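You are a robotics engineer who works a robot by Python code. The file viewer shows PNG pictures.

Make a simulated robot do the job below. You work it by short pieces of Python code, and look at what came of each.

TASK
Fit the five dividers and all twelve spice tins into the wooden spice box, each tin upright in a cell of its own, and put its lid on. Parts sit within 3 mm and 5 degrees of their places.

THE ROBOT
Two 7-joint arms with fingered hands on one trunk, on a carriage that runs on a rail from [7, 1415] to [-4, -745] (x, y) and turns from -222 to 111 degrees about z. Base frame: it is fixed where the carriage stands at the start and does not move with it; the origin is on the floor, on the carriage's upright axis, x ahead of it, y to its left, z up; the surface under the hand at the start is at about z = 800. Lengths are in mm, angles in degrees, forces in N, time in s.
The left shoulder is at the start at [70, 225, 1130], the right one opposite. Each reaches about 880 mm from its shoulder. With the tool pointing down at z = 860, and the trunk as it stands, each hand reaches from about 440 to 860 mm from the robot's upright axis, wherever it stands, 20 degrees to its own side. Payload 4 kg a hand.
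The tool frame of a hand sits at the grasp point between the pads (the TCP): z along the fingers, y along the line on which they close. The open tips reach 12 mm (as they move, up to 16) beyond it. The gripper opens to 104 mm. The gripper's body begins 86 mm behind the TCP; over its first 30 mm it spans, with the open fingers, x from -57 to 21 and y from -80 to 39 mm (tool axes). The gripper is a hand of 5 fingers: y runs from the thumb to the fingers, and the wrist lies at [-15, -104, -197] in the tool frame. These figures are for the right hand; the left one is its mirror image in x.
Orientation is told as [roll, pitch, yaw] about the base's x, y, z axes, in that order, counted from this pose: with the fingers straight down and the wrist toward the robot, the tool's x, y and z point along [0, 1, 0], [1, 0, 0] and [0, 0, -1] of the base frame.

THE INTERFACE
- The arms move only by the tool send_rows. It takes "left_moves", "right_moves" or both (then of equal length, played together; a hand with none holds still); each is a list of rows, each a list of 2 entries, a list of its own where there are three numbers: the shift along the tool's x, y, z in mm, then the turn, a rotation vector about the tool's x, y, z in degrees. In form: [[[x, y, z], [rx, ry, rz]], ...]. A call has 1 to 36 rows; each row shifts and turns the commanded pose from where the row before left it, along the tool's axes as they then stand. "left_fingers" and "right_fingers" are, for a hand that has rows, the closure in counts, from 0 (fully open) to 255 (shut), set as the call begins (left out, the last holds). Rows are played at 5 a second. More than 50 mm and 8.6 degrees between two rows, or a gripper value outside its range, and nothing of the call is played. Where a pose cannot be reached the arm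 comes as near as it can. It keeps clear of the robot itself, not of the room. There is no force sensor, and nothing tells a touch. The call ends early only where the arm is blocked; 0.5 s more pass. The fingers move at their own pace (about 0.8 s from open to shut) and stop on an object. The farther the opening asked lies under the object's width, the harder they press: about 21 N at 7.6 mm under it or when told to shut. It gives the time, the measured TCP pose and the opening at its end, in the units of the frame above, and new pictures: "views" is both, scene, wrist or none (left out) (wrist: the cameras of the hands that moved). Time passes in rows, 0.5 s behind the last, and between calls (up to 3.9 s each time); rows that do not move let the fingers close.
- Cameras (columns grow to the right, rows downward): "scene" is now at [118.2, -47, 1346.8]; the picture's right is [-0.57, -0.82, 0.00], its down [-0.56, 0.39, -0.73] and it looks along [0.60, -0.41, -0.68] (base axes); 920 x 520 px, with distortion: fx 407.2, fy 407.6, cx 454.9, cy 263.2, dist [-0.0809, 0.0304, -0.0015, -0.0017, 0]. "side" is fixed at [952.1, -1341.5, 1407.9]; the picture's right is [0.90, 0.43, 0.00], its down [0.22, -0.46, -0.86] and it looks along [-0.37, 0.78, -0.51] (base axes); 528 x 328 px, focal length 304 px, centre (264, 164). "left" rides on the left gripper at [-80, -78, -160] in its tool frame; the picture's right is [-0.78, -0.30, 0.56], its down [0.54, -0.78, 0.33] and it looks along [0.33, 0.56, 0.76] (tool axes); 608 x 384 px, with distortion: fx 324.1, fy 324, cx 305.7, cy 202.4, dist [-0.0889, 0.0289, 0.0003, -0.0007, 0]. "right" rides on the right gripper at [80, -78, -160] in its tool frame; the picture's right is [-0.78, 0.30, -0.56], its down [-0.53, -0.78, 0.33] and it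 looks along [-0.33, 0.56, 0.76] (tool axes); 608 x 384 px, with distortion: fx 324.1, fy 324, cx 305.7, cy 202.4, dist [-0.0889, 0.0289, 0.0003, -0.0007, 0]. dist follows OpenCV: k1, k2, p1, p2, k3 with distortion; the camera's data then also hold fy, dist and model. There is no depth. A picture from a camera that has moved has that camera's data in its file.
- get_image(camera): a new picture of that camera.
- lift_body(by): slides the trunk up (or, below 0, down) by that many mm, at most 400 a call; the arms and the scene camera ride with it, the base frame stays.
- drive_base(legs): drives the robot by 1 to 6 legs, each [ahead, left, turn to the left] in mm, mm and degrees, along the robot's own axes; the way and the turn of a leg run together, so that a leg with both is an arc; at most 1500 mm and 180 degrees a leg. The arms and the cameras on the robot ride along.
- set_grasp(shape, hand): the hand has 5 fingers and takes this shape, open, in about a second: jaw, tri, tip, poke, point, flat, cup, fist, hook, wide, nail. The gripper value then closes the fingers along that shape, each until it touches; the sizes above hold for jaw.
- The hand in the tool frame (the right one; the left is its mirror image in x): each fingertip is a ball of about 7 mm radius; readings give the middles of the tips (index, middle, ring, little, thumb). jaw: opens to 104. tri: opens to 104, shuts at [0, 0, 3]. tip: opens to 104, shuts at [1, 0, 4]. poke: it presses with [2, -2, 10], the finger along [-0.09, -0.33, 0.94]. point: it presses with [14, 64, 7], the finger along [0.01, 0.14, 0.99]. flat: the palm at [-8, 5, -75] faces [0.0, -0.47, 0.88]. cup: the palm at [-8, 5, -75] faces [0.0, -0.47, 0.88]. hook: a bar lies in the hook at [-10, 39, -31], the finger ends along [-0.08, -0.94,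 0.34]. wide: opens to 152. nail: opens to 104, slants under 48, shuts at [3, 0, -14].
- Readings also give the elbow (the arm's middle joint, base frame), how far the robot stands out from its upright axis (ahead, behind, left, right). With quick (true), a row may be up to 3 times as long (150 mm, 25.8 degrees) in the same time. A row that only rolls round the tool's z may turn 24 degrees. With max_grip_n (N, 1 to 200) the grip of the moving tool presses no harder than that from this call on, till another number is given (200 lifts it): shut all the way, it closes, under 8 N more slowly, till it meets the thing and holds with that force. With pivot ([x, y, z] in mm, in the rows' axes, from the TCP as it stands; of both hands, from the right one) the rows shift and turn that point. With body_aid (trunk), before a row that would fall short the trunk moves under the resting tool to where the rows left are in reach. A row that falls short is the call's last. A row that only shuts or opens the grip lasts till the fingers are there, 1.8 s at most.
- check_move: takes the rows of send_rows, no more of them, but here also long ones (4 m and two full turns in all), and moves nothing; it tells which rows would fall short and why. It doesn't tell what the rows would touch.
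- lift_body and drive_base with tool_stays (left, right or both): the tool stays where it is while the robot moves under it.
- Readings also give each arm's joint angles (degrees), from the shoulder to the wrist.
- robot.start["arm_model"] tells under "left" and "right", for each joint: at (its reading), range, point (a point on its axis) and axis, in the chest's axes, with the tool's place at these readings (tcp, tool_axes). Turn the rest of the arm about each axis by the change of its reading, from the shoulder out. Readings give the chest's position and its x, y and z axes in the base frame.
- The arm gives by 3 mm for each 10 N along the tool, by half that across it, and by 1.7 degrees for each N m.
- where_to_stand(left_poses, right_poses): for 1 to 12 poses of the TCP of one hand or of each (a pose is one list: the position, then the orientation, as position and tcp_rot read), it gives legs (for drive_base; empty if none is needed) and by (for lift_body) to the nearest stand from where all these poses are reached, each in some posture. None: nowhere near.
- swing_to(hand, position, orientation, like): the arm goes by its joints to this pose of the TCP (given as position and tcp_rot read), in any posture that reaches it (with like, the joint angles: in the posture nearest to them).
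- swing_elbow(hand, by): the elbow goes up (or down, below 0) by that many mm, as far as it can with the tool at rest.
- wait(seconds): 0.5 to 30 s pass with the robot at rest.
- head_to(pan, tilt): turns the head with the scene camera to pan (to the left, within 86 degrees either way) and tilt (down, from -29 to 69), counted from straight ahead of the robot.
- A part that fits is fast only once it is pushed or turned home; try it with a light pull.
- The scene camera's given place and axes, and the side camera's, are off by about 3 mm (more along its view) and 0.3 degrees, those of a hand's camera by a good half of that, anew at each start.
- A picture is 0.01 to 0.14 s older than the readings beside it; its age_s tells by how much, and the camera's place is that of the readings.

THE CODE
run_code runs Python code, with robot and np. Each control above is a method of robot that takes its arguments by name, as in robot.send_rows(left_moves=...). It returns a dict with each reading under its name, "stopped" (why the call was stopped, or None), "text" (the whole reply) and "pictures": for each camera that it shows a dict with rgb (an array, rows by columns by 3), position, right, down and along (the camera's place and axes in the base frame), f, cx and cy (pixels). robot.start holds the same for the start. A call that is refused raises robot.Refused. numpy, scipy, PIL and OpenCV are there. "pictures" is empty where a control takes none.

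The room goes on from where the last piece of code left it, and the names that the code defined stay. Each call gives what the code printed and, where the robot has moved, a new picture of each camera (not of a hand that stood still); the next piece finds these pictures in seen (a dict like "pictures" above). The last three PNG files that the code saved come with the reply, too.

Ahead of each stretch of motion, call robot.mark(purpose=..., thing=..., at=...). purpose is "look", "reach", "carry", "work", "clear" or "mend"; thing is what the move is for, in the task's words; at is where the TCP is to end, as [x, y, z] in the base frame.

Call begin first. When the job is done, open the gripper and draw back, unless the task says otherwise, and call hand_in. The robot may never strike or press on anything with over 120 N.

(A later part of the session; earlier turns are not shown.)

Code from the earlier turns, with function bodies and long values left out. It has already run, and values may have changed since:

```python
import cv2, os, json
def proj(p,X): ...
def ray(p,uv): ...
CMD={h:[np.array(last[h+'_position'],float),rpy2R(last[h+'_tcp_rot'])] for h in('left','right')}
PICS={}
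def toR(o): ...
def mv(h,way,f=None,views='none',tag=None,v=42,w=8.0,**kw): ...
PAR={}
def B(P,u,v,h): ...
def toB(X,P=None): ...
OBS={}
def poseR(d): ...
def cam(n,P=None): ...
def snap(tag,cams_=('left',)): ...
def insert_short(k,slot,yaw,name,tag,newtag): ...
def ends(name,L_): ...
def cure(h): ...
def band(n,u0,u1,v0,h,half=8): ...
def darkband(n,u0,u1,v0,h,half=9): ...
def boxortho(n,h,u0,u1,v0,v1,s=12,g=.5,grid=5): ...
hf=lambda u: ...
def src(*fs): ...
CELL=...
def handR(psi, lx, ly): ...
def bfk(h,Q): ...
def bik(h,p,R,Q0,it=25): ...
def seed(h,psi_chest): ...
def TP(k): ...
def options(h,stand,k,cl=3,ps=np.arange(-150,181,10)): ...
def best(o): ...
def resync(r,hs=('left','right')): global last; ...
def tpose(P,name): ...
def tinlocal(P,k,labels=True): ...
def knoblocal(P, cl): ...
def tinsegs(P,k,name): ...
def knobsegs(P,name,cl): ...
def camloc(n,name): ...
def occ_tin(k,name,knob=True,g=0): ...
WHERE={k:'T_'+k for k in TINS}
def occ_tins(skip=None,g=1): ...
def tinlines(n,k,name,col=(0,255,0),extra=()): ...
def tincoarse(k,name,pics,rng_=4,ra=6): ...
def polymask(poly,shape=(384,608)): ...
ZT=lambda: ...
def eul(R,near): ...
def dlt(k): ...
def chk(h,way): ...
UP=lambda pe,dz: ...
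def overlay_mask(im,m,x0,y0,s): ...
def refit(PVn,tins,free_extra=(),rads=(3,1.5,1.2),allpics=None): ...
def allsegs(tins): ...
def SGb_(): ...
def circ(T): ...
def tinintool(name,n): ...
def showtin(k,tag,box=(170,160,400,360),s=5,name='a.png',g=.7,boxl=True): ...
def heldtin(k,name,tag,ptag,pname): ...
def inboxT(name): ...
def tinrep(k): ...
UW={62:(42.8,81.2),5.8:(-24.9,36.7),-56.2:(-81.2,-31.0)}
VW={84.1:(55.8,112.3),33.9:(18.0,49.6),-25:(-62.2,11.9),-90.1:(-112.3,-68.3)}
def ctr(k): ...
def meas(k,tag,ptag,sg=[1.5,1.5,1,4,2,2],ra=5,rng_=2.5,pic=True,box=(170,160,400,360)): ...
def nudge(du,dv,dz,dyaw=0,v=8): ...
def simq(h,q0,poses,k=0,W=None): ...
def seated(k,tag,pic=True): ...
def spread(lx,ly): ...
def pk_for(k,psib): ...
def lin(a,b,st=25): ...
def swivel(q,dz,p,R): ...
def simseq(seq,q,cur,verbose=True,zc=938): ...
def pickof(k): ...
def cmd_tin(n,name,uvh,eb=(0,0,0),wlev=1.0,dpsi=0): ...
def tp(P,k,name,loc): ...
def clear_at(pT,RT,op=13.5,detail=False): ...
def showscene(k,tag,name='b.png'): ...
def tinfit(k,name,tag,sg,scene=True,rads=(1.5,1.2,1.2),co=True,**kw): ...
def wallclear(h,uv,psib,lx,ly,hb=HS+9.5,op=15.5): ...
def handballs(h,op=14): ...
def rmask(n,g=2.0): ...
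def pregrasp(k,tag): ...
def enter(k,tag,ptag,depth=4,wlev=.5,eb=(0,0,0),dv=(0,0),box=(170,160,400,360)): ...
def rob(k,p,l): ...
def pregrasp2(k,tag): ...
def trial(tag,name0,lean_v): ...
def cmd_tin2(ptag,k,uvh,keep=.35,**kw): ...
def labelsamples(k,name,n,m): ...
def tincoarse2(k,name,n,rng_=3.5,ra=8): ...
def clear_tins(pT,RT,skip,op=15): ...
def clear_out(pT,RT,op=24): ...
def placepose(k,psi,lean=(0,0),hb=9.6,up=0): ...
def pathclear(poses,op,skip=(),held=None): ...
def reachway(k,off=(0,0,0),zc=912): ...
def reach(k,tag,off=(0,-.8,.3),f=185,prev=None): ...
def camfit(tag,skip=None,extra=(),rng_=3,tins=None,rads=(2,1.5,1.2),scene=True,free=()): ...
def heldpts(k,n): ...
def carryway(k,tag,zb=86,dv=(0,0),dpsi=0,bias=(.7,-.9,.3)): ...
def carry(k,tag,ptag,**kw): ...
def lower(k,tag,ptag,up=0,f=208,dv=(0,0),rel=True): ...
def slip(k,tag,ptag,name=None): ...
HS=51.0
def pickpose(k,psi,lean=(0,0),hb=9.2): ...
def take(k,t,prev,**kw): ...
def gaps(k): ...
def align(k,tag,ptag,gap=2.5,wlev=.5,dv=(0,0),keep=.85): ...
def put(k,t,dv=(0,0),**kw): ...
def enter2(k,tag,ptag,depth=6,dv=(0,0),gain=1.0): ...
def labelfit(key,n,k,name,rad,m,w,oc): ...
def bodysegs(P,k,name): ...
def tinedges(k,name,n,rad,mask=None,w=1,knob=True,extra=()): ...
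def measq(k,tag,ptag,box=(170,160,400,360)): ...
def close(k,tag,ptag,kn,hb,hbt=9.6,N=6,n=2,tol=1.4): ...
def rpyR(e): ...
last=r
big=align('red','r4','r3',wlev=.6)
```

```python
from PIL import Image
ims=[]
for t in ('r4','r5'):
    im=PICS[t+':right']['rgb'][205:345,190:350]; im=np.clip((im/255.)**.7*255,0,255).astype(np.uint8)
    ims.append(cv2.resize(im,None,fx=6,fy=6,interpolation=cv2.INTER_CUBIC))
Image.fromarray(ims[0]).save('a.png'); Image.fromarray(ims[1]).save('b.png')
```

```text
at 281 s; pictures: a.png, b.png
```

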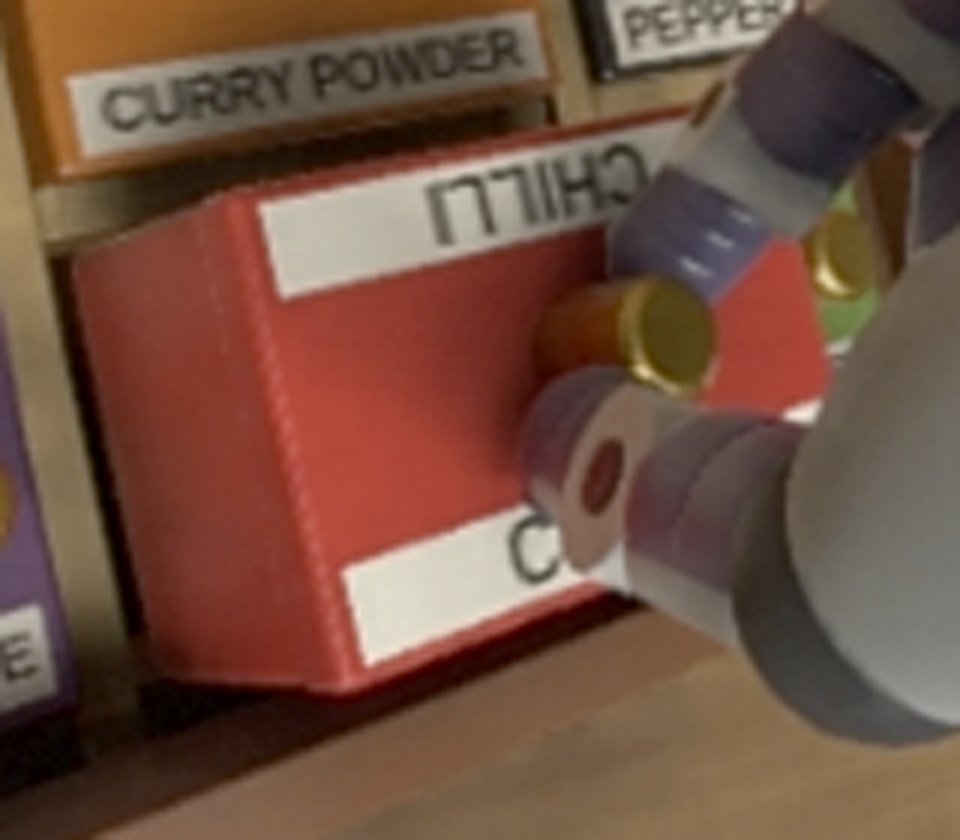

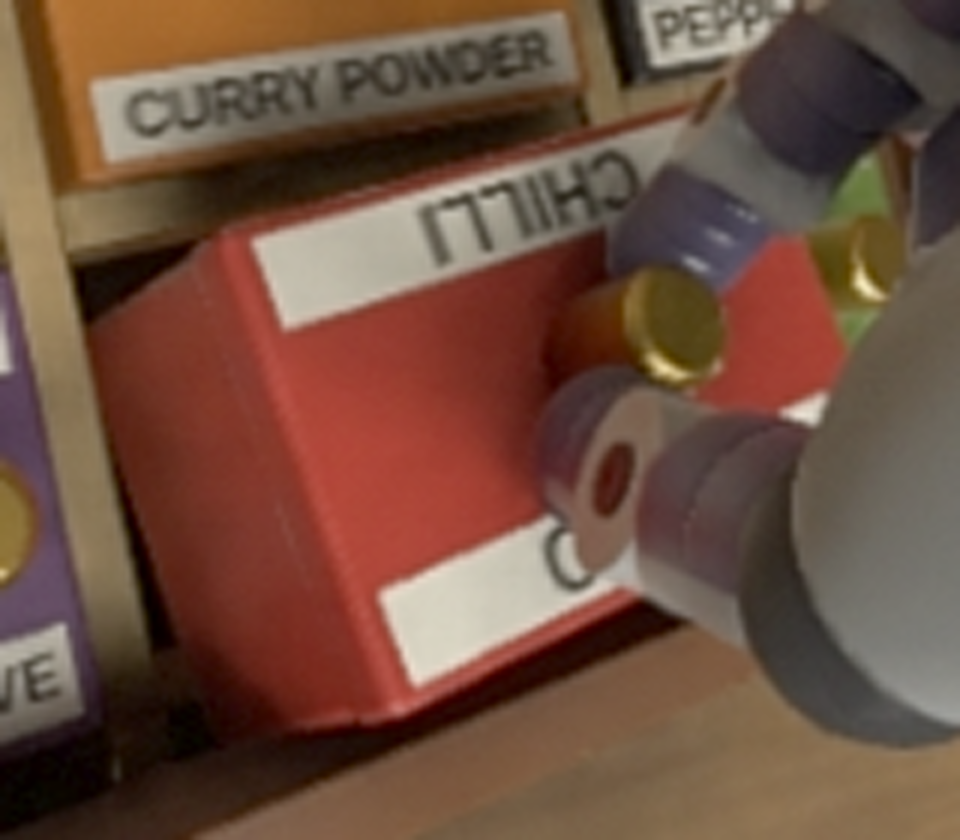

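```python
from scipy.optimize import least_squares
k='red'; U=lambda p:(np.array(p,float)+.5)/6-.5+[190,205]
a4=[(259,204),(281,299),(343,570),(365,667),(818,400),(668,337),(75,262),(155,675)]; a5=[(251,240),(284,331),(379,592),(416,688),(826,393),(676,325),(92,328),(225,742)]
hz=[0,0,0,0,0,14.4,-39.2,-39.2]
p,R=tpose(PAR,'H_red_r4'); c4=cam('r4:right'); c5=cam('r5:right'); Xl=[]
for uv,h in zip(a4,hz):
    d=ray(c4,U(uv)); d=np.array(d).reshape(-1)[-3:]; o=R.T@(np.array(c4['position'])-p); d=R.T@d; Xl.append(o+d*(h-o[2])/d[2])
Xl=np.array(Xl); print(Xl.round(1))
def res(d): return (proj(c5,Xl@poseR(d).T+d[:3])-np.array([U(x) for x in a5])).ravel()
s=least_squares(res,PAR['H_red_r4']); print(s.x.round(1),np.abs(s.fun).max().round(2))
PAR['H_red_r5']=s.x.copy()
for nm in [x for x in OBS if 'H_red_r5' in OBS[x]['deps']]: del OBS[nm]
tinfit('red','H_red_r5','r5',[1.5,1.5,1.5,3,3,3],co=False); tinrep('red'); showtin('red','r5',(170,160,400,360),4); showscene('red','r5')
def corners(k):
    p,R=tpose(PAR,WHERE[k]); s=PAR['S_'+k]/2
    X=toB(np.array([[a*s[0],b*s[1],-39.2] for a in(-1,1) for b in(-1,1)])@R.T+p); print(X.round(1)); print(UW[CELL[k][0]],VW[CELL[k][1]])
corners('red')
```

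```text
[[ 22.   33.    0. ]
 [ 12.8  33.    0. ]
 [-13.   32.9   0. ]
 [-22.1  33.    0. ]
 [-13.  -32.1   0. ]
 [  0.1  -0.1  14.4]
 [ 22.3  34.3 -39.2]
 [-22.7  35.5 -39.2]]
[ 509.1 -508.2  881.5   11.1    0.8    7.9] 1.81
H_red_r5 [ 509.18 -506.65  883.87   11.21    0.83    8.13] +- [0.05 0.14 0.23 0.16 0.24 0.36] 
  knob axis at ball height (tool) [1.08 0.7 ] tips mid [1.1  1.25] balls over top [11.1 10.6]
red top [-55.22 -26.05  82.81] yaw 3.3 top leans (u,v) deg [ 8.1 -0.3] bottom off centre [-4.66 -0.66] low h 40.4 gaps near,far,right,left [-4.5  4.8 -0.1  1.3]
[[-81.6 -62.3  46.8]
 [-85.7   7.9  47.8]
 [-35.9 -59.5  40.2]
 [-39.9  10.6  41.2]]
(-81.2, -31.0) (-62.2, 11.9)
at 281 s; pictures: a.png, b.png
```

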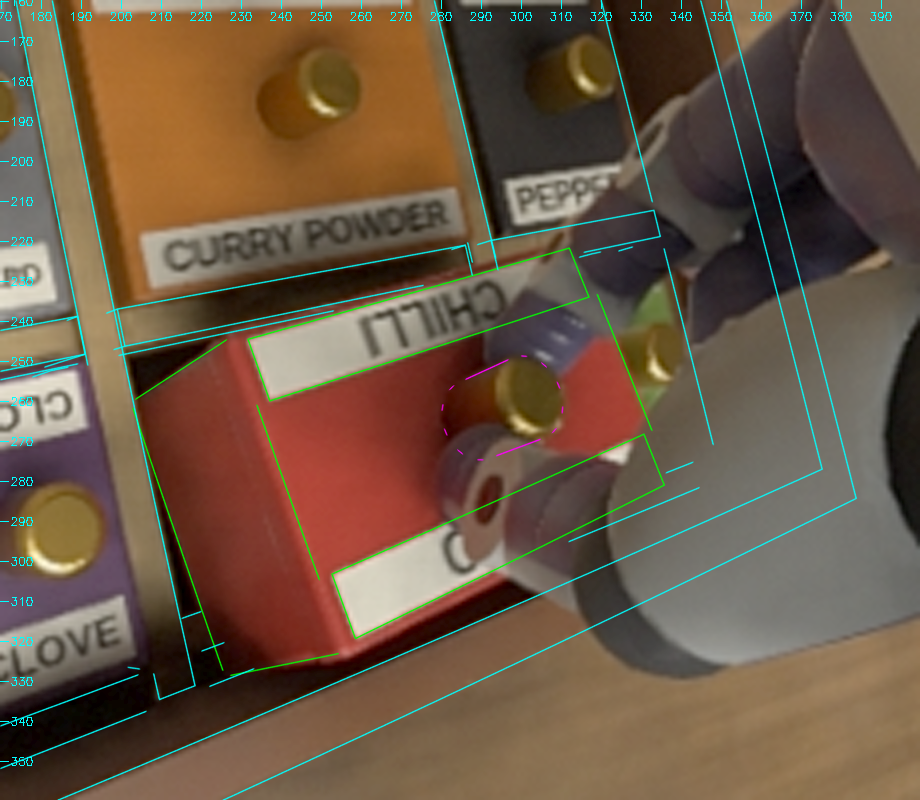

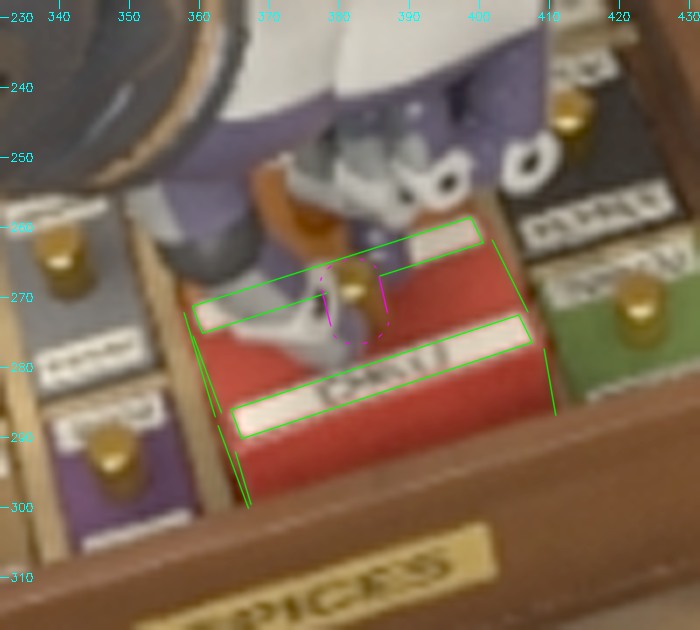

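```python
robot.mark(purpose='mend',thing='red spice tin',at=B(PAR,*ctr('red'),HS+13).round(1).tolist())
mv('right',[(CMD['right'][0]+[0,0,7],cure('right'),6)])
snap('r6',['scene','right']); print(slip('red','r6','r5')); meas('red','r6','r5',sg=[1.5,1.5,1.5,3,3,3],ra=3,rng_=1.5); showscene('red','r6'); corners('red')
```

```text
right pos [ 506.9 -508.1  900.6] rot [-7.4, 1.9, -34.4] err [-1.81  0.12  0.9 ] [ 0.28  0.01 -0.03] open 8.0 
   q [98.6, 32.0, -116.0, 113.5, 71.1, -99.2, 139.6] tips [[1.1, 11.2, 4.1], [-8.4, -3.1, -57.6], [-0.3, -12.5, 3.3]]
t 281.8 chest [-2.8, -539.6, 1188.6] stopped None
('slip px,px,deg', array([ 0.03, -0.08, -0.53]), 0.057)
cam [-0.35 -0.49 -0.17 -0.11 -0.04 -0.02] implied-cmd [-0.5   0.51  0.75] implied-read [ 1.3   0.39 -0.15] edges 1549
rigid [-57.02 -26.82  85.51   3.32   8.34  -0.25]
coarse [8.41 0.   1.   0.  ]
H_red_r6 [ 507.41 -507.05  886.38   11.98    1.84    4.07] +- [0.05 0.14 0.21 0.14 0.21 0.35] 
  knob axis at ball height (tool) [ 0.89 -0.15] tips mid [ 0.4  -0.65] balls over top [10.3 10.4]
red top [-57.03 -26.2   85.32] yaw 4.1 top leans (u,v) deg [ 4.2 -1.5] bottom off centre [-3.78 -0.01] low h 43.7 gaps near,far,right,left [-4.2  3.3  0.3  0.3]
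[[-80.4 -61.9  46.8]
 [-85.5   8.2  49. ]
 [-34.3 -58.5  43.5]
 [-39.4  11.6  45.7]]
(-81.2, -31.0) (-62.2, 11.9)
at 282 s; pictures: scene, right, side, a.png, b.png
```

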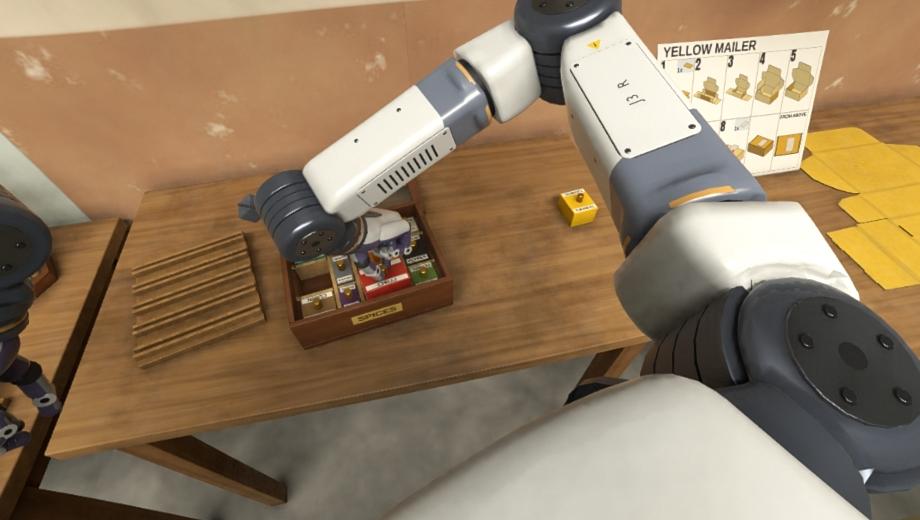

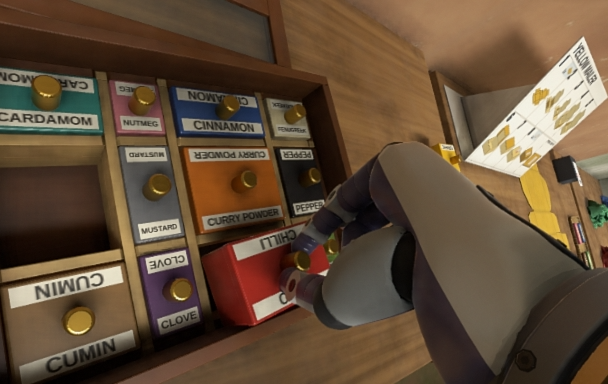

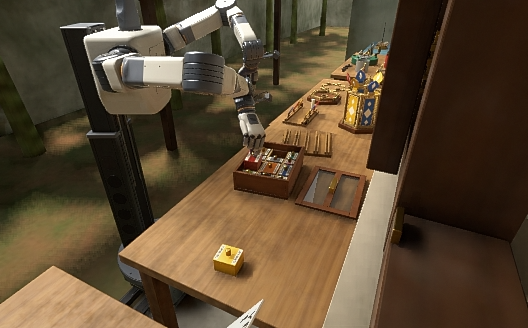

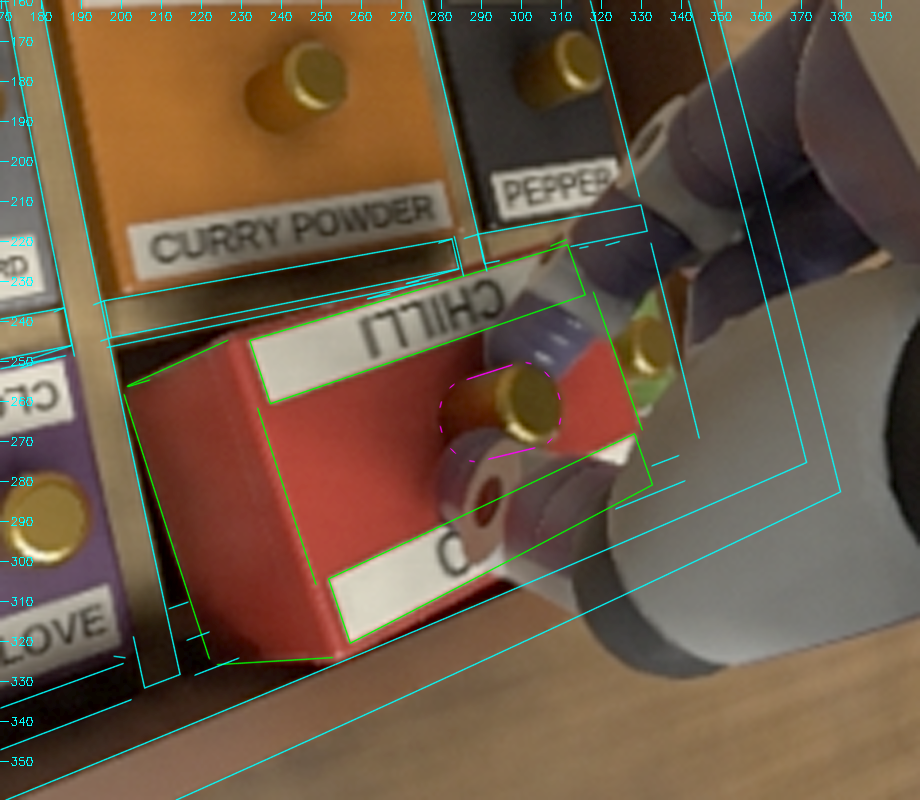

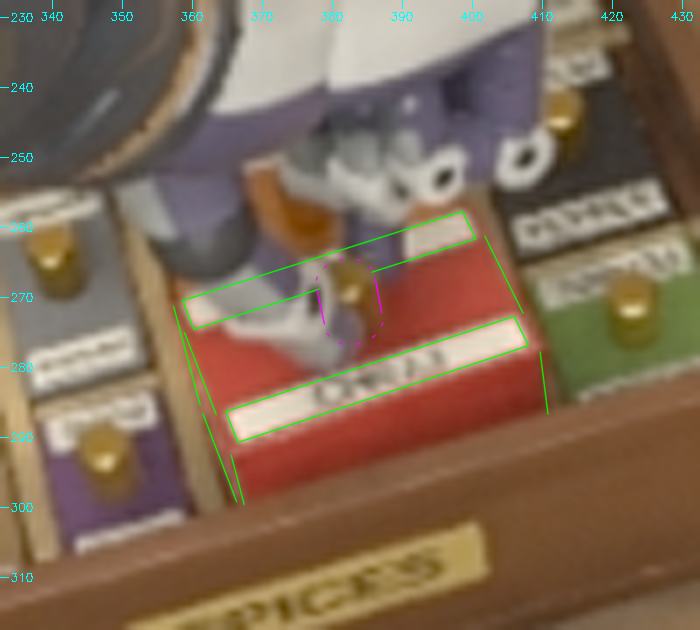

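```python
k='red'; wlev=.8
top,yaw,lean,bot=inboxT(WHERE[k]); c=ctr(k)+[.3,0]+np.radians(lean)*(1-wlev)*39.2
p1,e1=cmd_tin2('r6',k,(*c,45.6+3.3+39.2),wlev=wlev,keep=.85); p=CMD['right'][0].copy(); e0=cure('right'); print('step',(p1-p).round(1),(e1-e0).round(1), clear_at(p1-[0,0,37],rpyR(e1),11.5,True))
o=simq('right',last['right_joint angles'],[(p1,rpyR(e1))]); print(o[-1][0].round(0))
mv('right',[(p+[0,0,2.5],e0,3),(p1,e1,3)],w=4); snap('r7',['scene','right']); print(slip(k,'r7','r6')); meas(k,'r7','r6',sg=[1.5,1.5,1.5,3,3,3],ra=3,rng_=1.5); showscene(k,'r7'); corners(k)
```

```text
step [0.7 1.3 3. ] [ 1.3 -3.3 -4.2] (np.float64(8.4), [-6.0, -27.0, -10.0])
[  98.   29. -116.  113.   72. -102.  146.]
right pos [ 508.4 -506.7  903.4] rot [-6.1, -1.4, -38.6] err [-1.03  0.19  0.71] [ 0.25  0.03 -0.06] open 8.0 
   q [98.2, 29.9, -116.0, 112.9, 71.4, -102.4, 145.4] tips [[1.1, 11.2, 4.1], [-8.4, -3.1, -57.6], [-0.3, -12.5, 3.3]]
t 282.8 chest [-2.8, -539.2, 1188.7] stopped None
('slip px,px,deg', array([-0.05,  0.11, -0.  ]), 0.021)
cam [-0.79 -0.05 -0.73  0.09 -0.03 -0.31] implied-cmd [-0.22  0.62  0.61] implied-read [ 0.8   0.43 -0.11] edges 1454
rigid [-55.   -25.25  88.13   0.37   0.85  -0.28]
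coarse [9.22 0.   0.5  0.  ]
H_red_r7 [ 509.22 -505.71  889.23    8.18    0.36    1.15] +- [0.05 0.15 0.22 0.14 0.22 0.33] 
  knob axis at ball height (tool) [ 0.96 -0.24] tips mid [ 0.4  -0.65] balls over top [10.4 10.3]
red top [-55.06 -25.12  88.17] yaw 0.3 top leans (u,v) deg [ 1.2 -0.4] bottom off centre [0.25 0.27] low h 48.5 gaps near,far,right,left [2.  1.5 2.1 1.5]
[[-78.8 -60.1  49.2]
 [-79.2  10.1  49.7]
 [-32.5 -59.9  48.3]
 [-32.9  10.4  48.7]]
(-81.2, -31.0) (-62.2, 11.9)
at 283 s; pictures: scene, right, side, a.png, b.png
```

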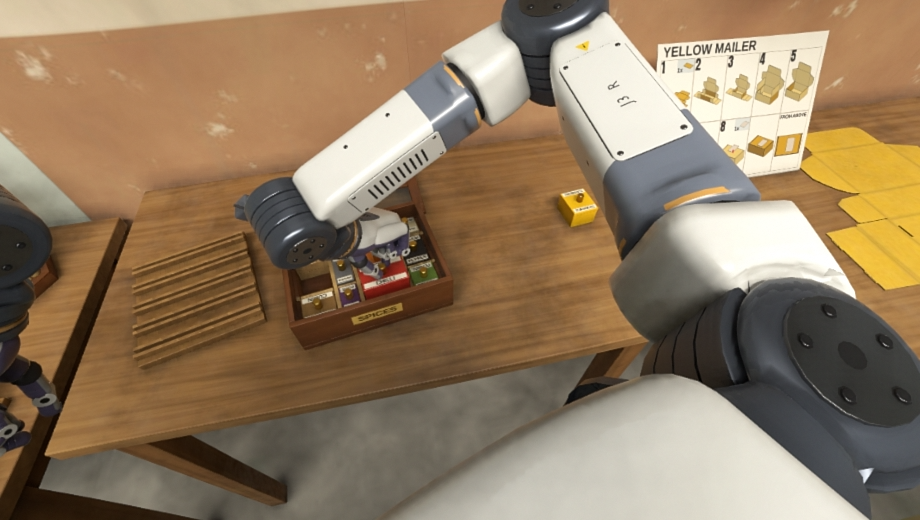

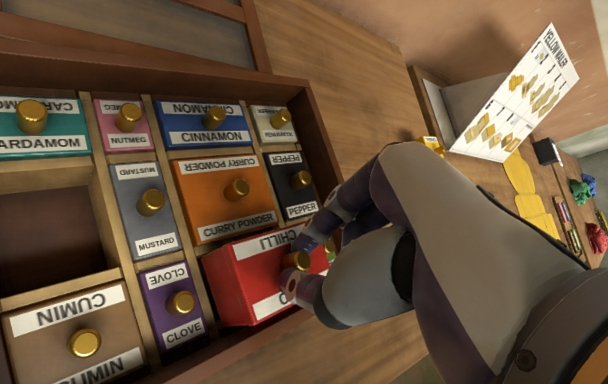

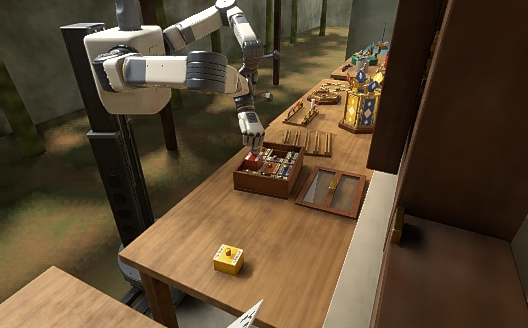

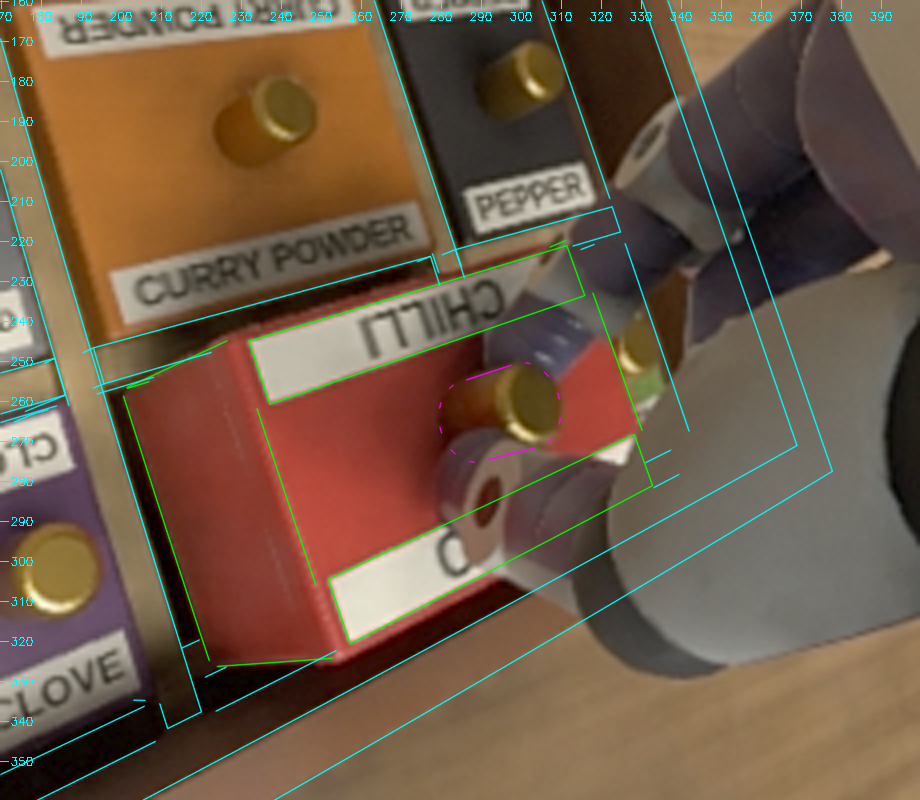

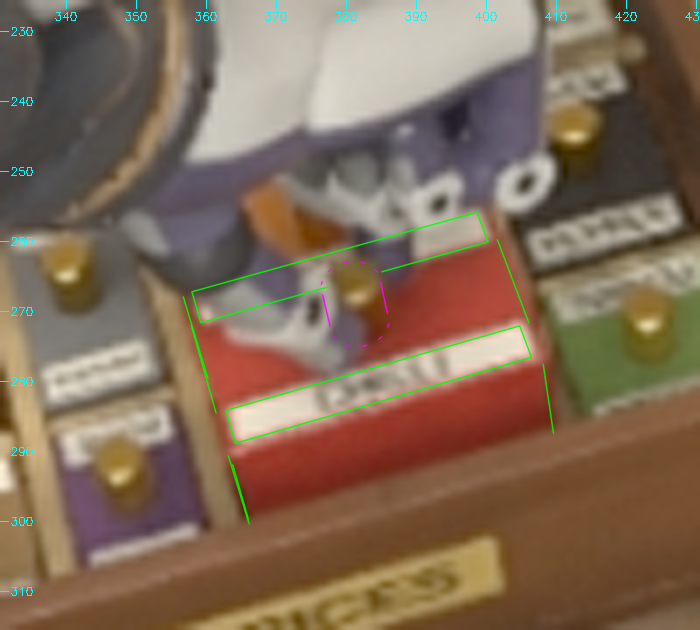

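```python
robot.mark(purpose='carry',thing='red spice tin',at=B(PAR,*ctr('red'),HS+13).round(1).tolist())
mv('right',[(CMD['right'][0]+[0,0,-6.5],cure('right'),3)]); snap('r8',['scene','right']); print(slip(k,'r8','r7')); meas(k,'r8','r7',sg=[1.5,1.5,1.5,3,3,3],ra=3,rng_=1.5); showscene(k,'r8'); corners(k)
```

```text
right pos [ 510.4 -505.6  895.7] rot [-6.0, -1.4, -38.6] err [ 0.97  1.29 -0.49] [ 0.33 -0.04 -0.06] open 8.1 
   q [97.4, 29.7, -116.3, 112.5, 70.7, -102.0, 145.6] tips [[1.1, 11.2, 4.1], [-8.4, -3.1, -57.6], [1.4, -12.8, 3.4]]
t 284.0 chest [-2.8, -539.5, 1188.7] stopped None
('slip px,px,deg', array([-0.72, -0.14,  1.51]), 0.024)
cam [ 0.67  0.77 -0.75 -0.02  0.05 -0.11] implied-cmd [-0.35  0.49  0.95] implied-read [-1.32 -0.8   1.43] edges 1444
rigid [-55.18 -25.22  82.01   0.01   1.07  -0.41]
coarse [ 9.03  0.    1.   -1.  ]
H_red_r8 [ 509.26 -505.63  882.87    6.49   -0.14    1.1 ] +- [0.05 0.17 0.23 0.15 0.29 0.37] 
  knob axis at ball height (tool) [ 1.28 -0.31] tips mid [ 1.25 -0.8 ] balls over top [10.5 10.3]
red top [-55.01 -25.05  81.81] yaw -1.4 top leans (u,v) deg [1.1 0.1] bottom off centre [0.34 0.02] low h 42.3 gaps near,far,right,left [1.4 0.8 1.4 1.3]
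[[-79.8 -59.7  43.1]
 [-78.1  10.6  43. ]
 [-33.5 -60.8  42.3]
 [-31.8   9.4  42.1]]
(-81.2, -31.0) (-62.2, 11.9)
at 284 s; pictures: scene, right, side, a.png, b.png
```

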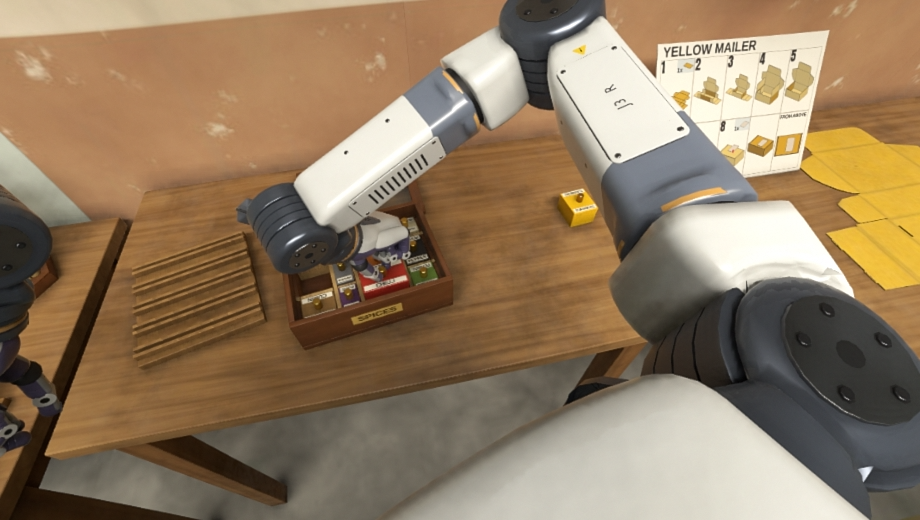

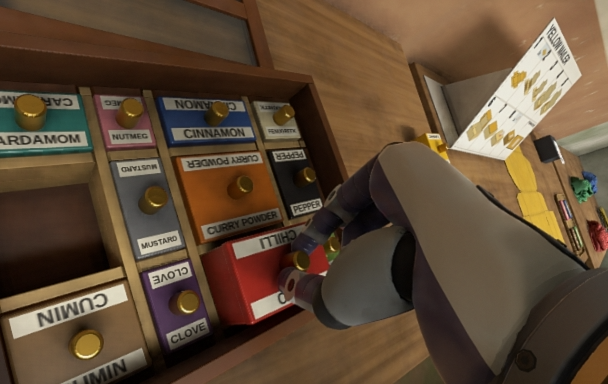

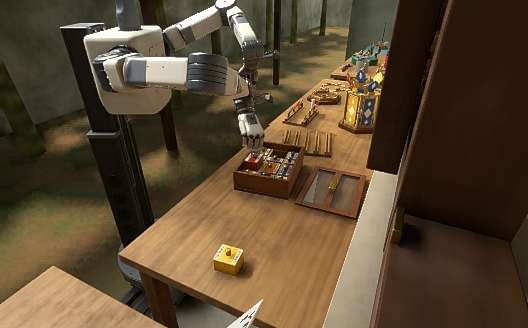

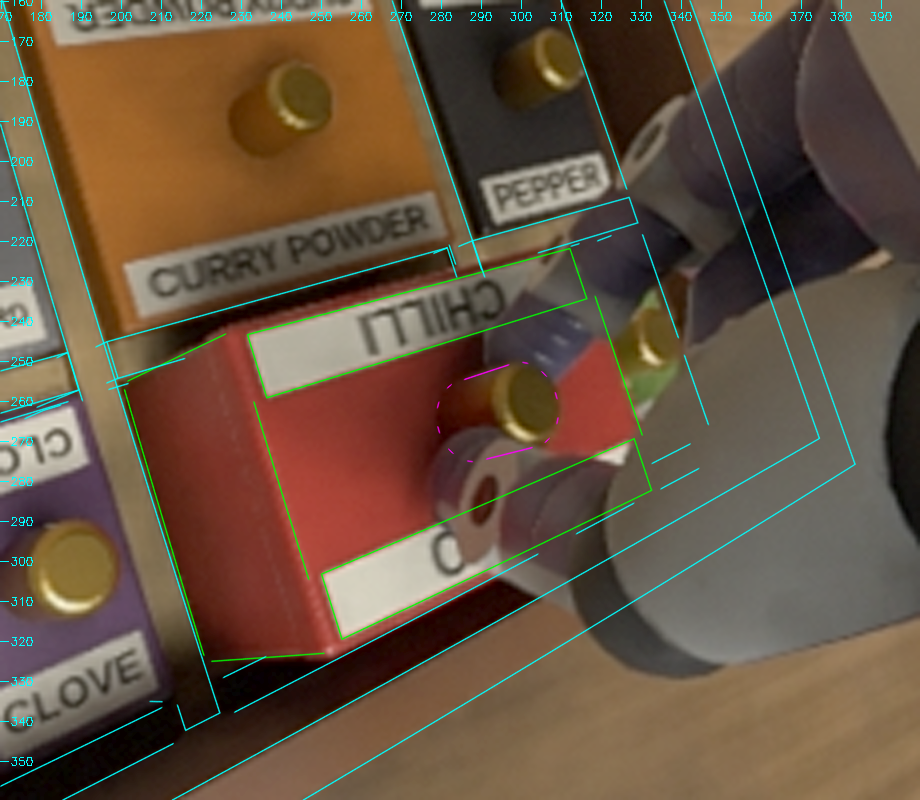

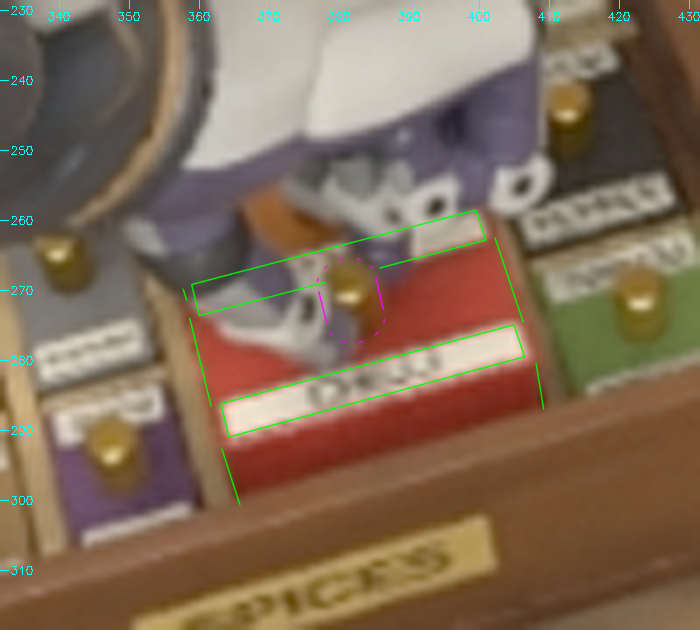

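```python
lower('red','r9','r8',f=211,up=.3)
```

```text
step [ -0.5  -0.1 -30.5] wall (np.float64(7.8), [-6.0, -27.0, -10.0]) (np.float64(4.9), [-6.0, -31.0, -10.0])
right pos [ 508.9 -506.6  866.5] rot [-6.1, -1.4, -38.6] err [-0.04  0.4   0.82] [ 0.25  0.03 -0.06] open 8.1 
   q [94.4, 28.4, -118.6, 110.7, 68.0, -99.6, 147.0] tips [[1.1, 11.2, 4.1], [-8.4, -3.1, -57.6], [1.4, -12.8, 3.4]]
t 285.2 chest [-2.0, -538.4, 1190.3] stopped None
('slip px,px,deg', array([-0.01, -0.17,  0.16]), 0.045)
cam [ 0.14  0.54 -0.93 -0.03  0.1  -0.1 ] implied-cmd [-0.72  0.71  1.11] implied-read [-0.68  0.31  0.28] edges 1510
rigid [-55.87 -24.86  51.46  -1.36   1.17   0.24]
coarse [9.04 0.   0.   0.  ]
H_red_r9 [ 508.52 -505.44  852.51    6.52    0.09    0.51] +- [0.05 0.21 0.27 0.16 0.29 0.49] 
  knob axis at ball height (tool) [ 1.32 -0.32] tips mid [ 1.25 -0.8 ] balls over top [10.5 10.3]
red top [-55.72 -24.76  51.45] yaw -1.4 top leans (u,v) deg [ 0.5 -0.1] bottom off centre [0.03 0.46] low h 12.2 gaps near,far,right,left [1.1 1.1 1.8 0.9]
right pos [ 509.  -506.4  866.9] rot [-6.1, -1.4, -38.6] err [0.06 0.6  1.22] [ 0.25  0.03 -0.06] open 18.6 
   q [94.5, 28.5, -118.5, 110.7, 68.0, -99.6, 147.0] tips [[1.7, 16.7, 4.3], [-8.0, -4.7, -52.3], [0.1, -16.9, 2.8]]
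t 286.5 chest [-2.1, -538.4, 1190.3] stopped None
cam [-0.29  0.67 -0.17 -0.02  0.1  -0.07] implied-cmd [-0.59  0.64  0.89] implied-read [-0.65  0.03 -0.34] edges 1512
coarse [9.44 0.   0.5  0.  ]
P_red [ 508.45 -505.38  851.75    6.49    0.43    0.3 ] +- [0.05 0.22 0.29 0.15 0.29 0.43] 
  knob axis at ball height (tool) [ 1.21 -0.54] tips mid [ 0.9 -0.1] balls over top [11.  11.4]
red top [-55.77 -24.69  50.69] yaw -1.4 top leans (u,v) deg [ 0.3 -0.4] bottom off centre [0.13 0.76] low h 11.3 gaps near,far,right,left [1.2 1.  2.1 0.6]
at 287 s; pictures: scene, right, side, a.png
```

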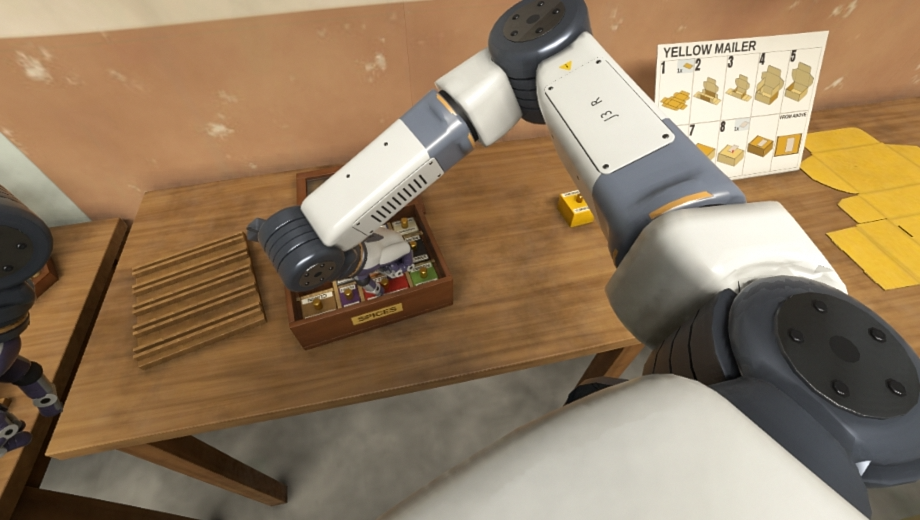

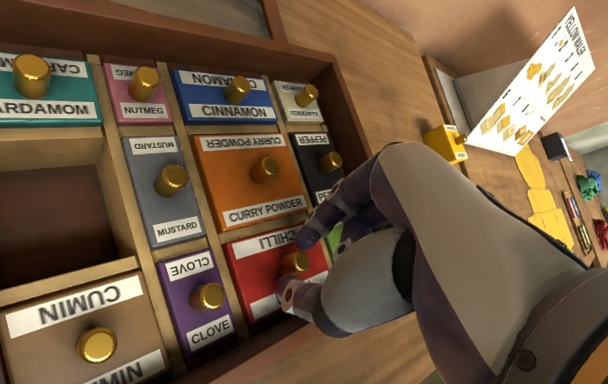

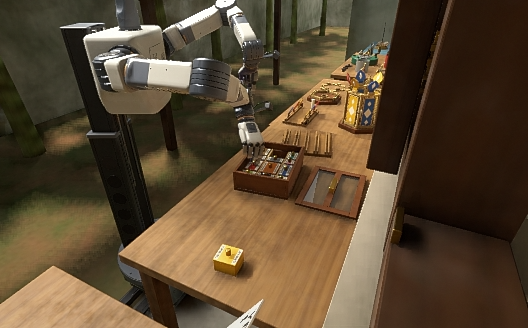

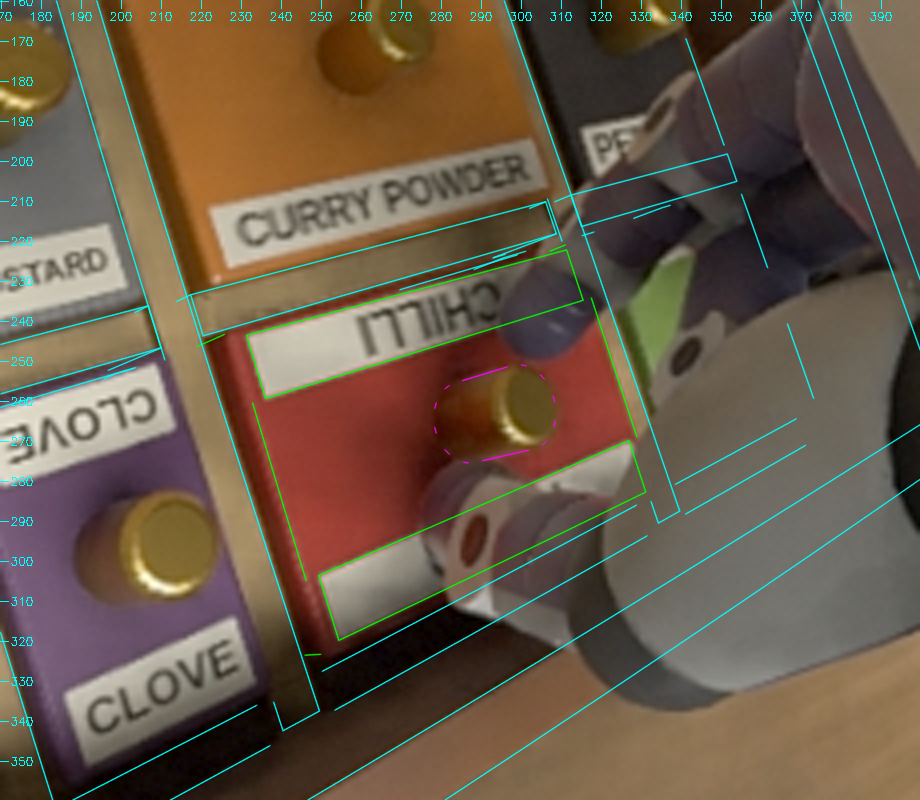

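```python
simseq([('yellow',0,(0,0))],last['right_joint angles'],(CMD['right'][0],cure('right')))
simseq([('yellow',25,(0,0))],last['right_joint angles'],(CMD['right'][0],cure('right')))
simseq([('yellow',40,(0,0))],last['right_joint angles'],(CMD['right'][0],cure('right')))
take('yellow','y','red',f=195,off=(0,-.8,-.2))
```

```text
yellow  pick    6 [ 117.  104. -135.   99.   62.  -39.   30.] place    8 [  97.   25. -121.  105.   49.  -70.  112.] mg 9 (j3) err 0.0 elbow zmin 1143 wall 24.0
  yellow  pick   31 [ 119.  103. -136.   90.   98.  -37.  -23.] place   33 [  96.   33. -120.  107.   44.  -54.   89.] mg 7 (j3) err 0.0 elbow zmin 1144 wall 13.4
  yellow  pick   46 [ 123.   99. -141.   83.  116.  -43.  -51.] place   48 [  96.   36. -121.  106.   47.  -42.   72.] mg 6 (j3) err 0.0 elbow zmin 1145 wall 8.0
rows 16 margin 12 elbow z 1142 clear [5, 6, 11, 16, 22, 28, 31, 28, 23, 23, 25, 36, 53, 71, 90, 109, 128, 148, 168, 187, 207, 228, 247, 267, 278, 290, 291, 293, 293, 292, 292, 291]
right pos [ 639.9 -902.5  852.8] rot [-0.1, -0.1, 5.7] err [-1.51 -0.13  0.07] [-0.09 -0.11 -0.03] open 24.2 
   q [99.8, 101.0, -121.2, 99.2, 64.0, -35.5, 32.7] tips [[1.3, 20.1, 3.6], [-8.5, -4.2, -47.2], [0.2, -19.7, 3.2]]
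t 290.2 chest [-4.0, -537.9, 1184.2] stopped None
cam [-1.11 -0.09 -0.22 -0.01 -0.02  0.04] implied-cmd [-0.77  1.33  0.06] implied-read [ 0.74  1.46 -0.01] edges 93
yellow [ 640.94 -900.72    5.93] [58.3  53.11] knob in tool [-0.33  0.45] balls over top 9.1 [9.2 9.6]
right pos [ 639.7 -902.3  852.8] rot [-0.2, 0.0, 5.7] err [-1.71  0.07  0.07] [-0.2  -0.02 -0.03] open 8.4 
   q [99.8, 101.0, -121.2, 99.3, 63.9, -35.6, 32.7] tips [[0.4, 8.8, 3.6], [-8.0, -3.4, -52.2], [-0.5, -12.9, 3.3]]
t 291.7 chest [-3.9, -537.8, 1184.2] stopped None
cam [-1.5  -0.27 -0.54  0.01 -0.05  0.01] implied-cmd [-1.05  2.02  0.12] implied-read [0.66 1.95 0.05] edges 0
coarse [ 7.54 -2.   -0.5   2.  ]
G_yellow [ 639.06 -901.6   839.99    8.03    0.17   -0.01] +- [0.11 0.1  0.23 0.16 0.3  0.22] 
  knob axis at ball height (tool) [-1.14 -1.42] tips mid [-0.05 -2.05] balls over top [9.3 9.5]
moved [-1.9 -0.9  2.1]
at 292 s; pictures: scene, right, side, a.png
```

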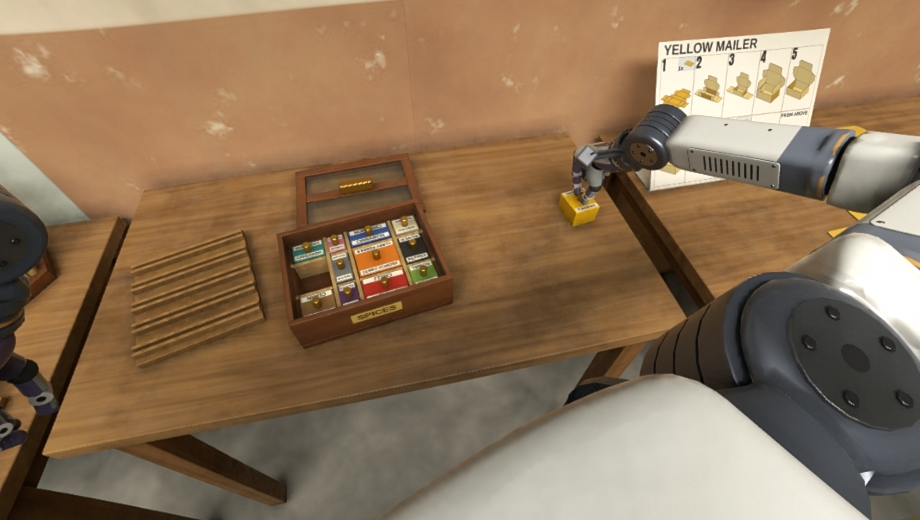

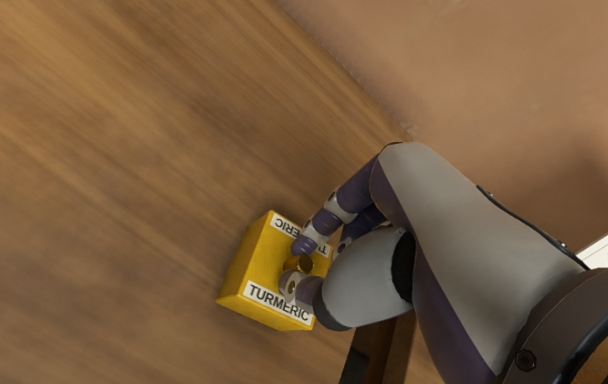

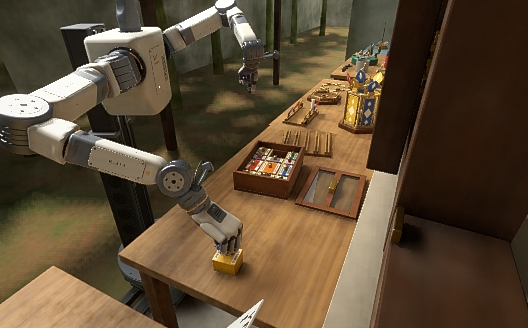

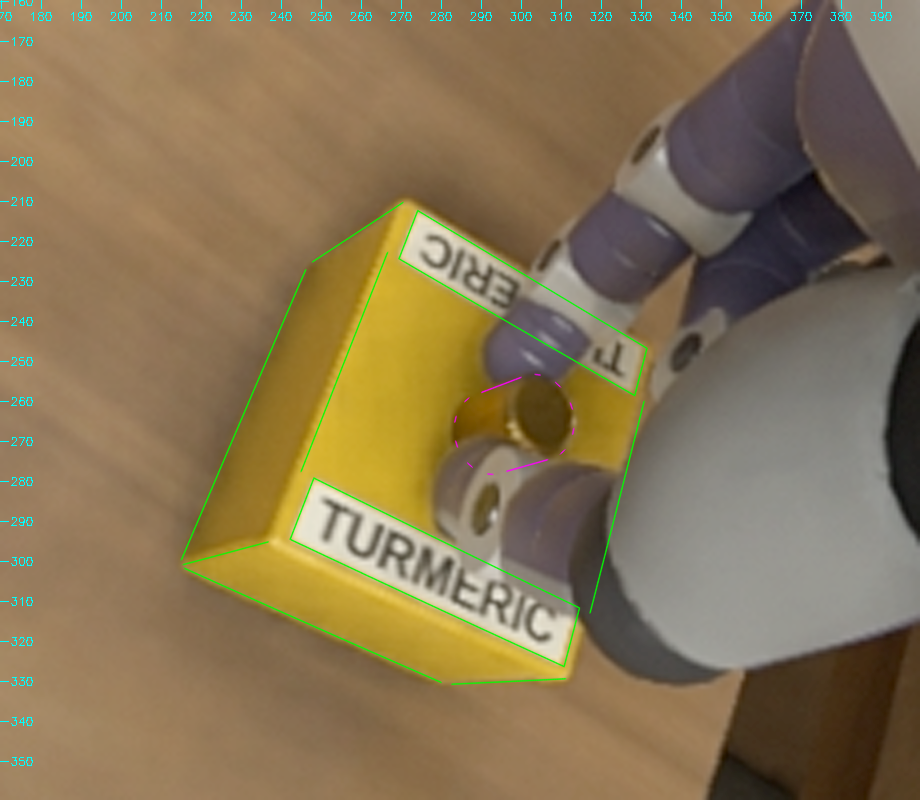

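```python
PAR['S_yellow'][1]=52.6
carry('yellow','y3','y2',bias=(.3,0,.3))
```

```text
rows 19 margin 20 elbow z 1169 [-0.1  0.   5.6] hand clear 38.0 tin clear [284, 284, 283, 283, 279, 276, 265, 254, 235, 217, 196, 176, 156, 136, 115, 95, 75, 55, 36, 19, 14, 13, 13, 15, 21, 22, 28, 22, 22, 28, 21, 20, 15, 8, 8, 8, 8, 8]
right pos [ 557.  -386.9  911.2] rot [-0.2, 0.0, 5.7] err [0.75 1.05 1.76] [-0.12 -0.01  0.12] open 6.9 
   q [93.0, 29.6, -107.1, 106.0, 50.9, -81.1, 104.2] tips [[1.0, 11.1, 5.4], [-7.6, -3.0, -58.3], [-0.5, -12.9, 3.3]]
t 295.9 chest [-3.1, -537.8, 1185.8] stopped None
cam [-0.1   0.42 -0.11 -0.02 -0.02 -0.05] implied-cmd [-0.13  0.34  1.35] implied-read [-0.88 -0.7  -0.41] edges 453
rigid [ 6.1  84.35 96.87  0.13  0.06 -0.  ]
coarse [6.95 0.   0.5  0.  ]
H_yellow_y3 [ 555.26 -388.97  897.      7.25    0.16    2.97] +- [0.13 0.1  0.27 0.14 0.25 0.21] 
  knob axis at ball height (tool) [-1.26 -0.49] tips mid [ 0.25 -0.9 ] balls over top [9.  9.9]
yellow top [ 6.54 84.21 95.93] yaw -0.6 top leans (u,v) deg [ 3.  -0.2] bottom off centre [-1.37  0.29] low h 55.4 gaps near,far,right,left [0.  2.8 1.9 1.3]
('slip px,px,deg', array([ 0.25, -0.84, -0.74]), 0.08)
at 296 s; pictures: scene, right, side, a.png, b.png
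```

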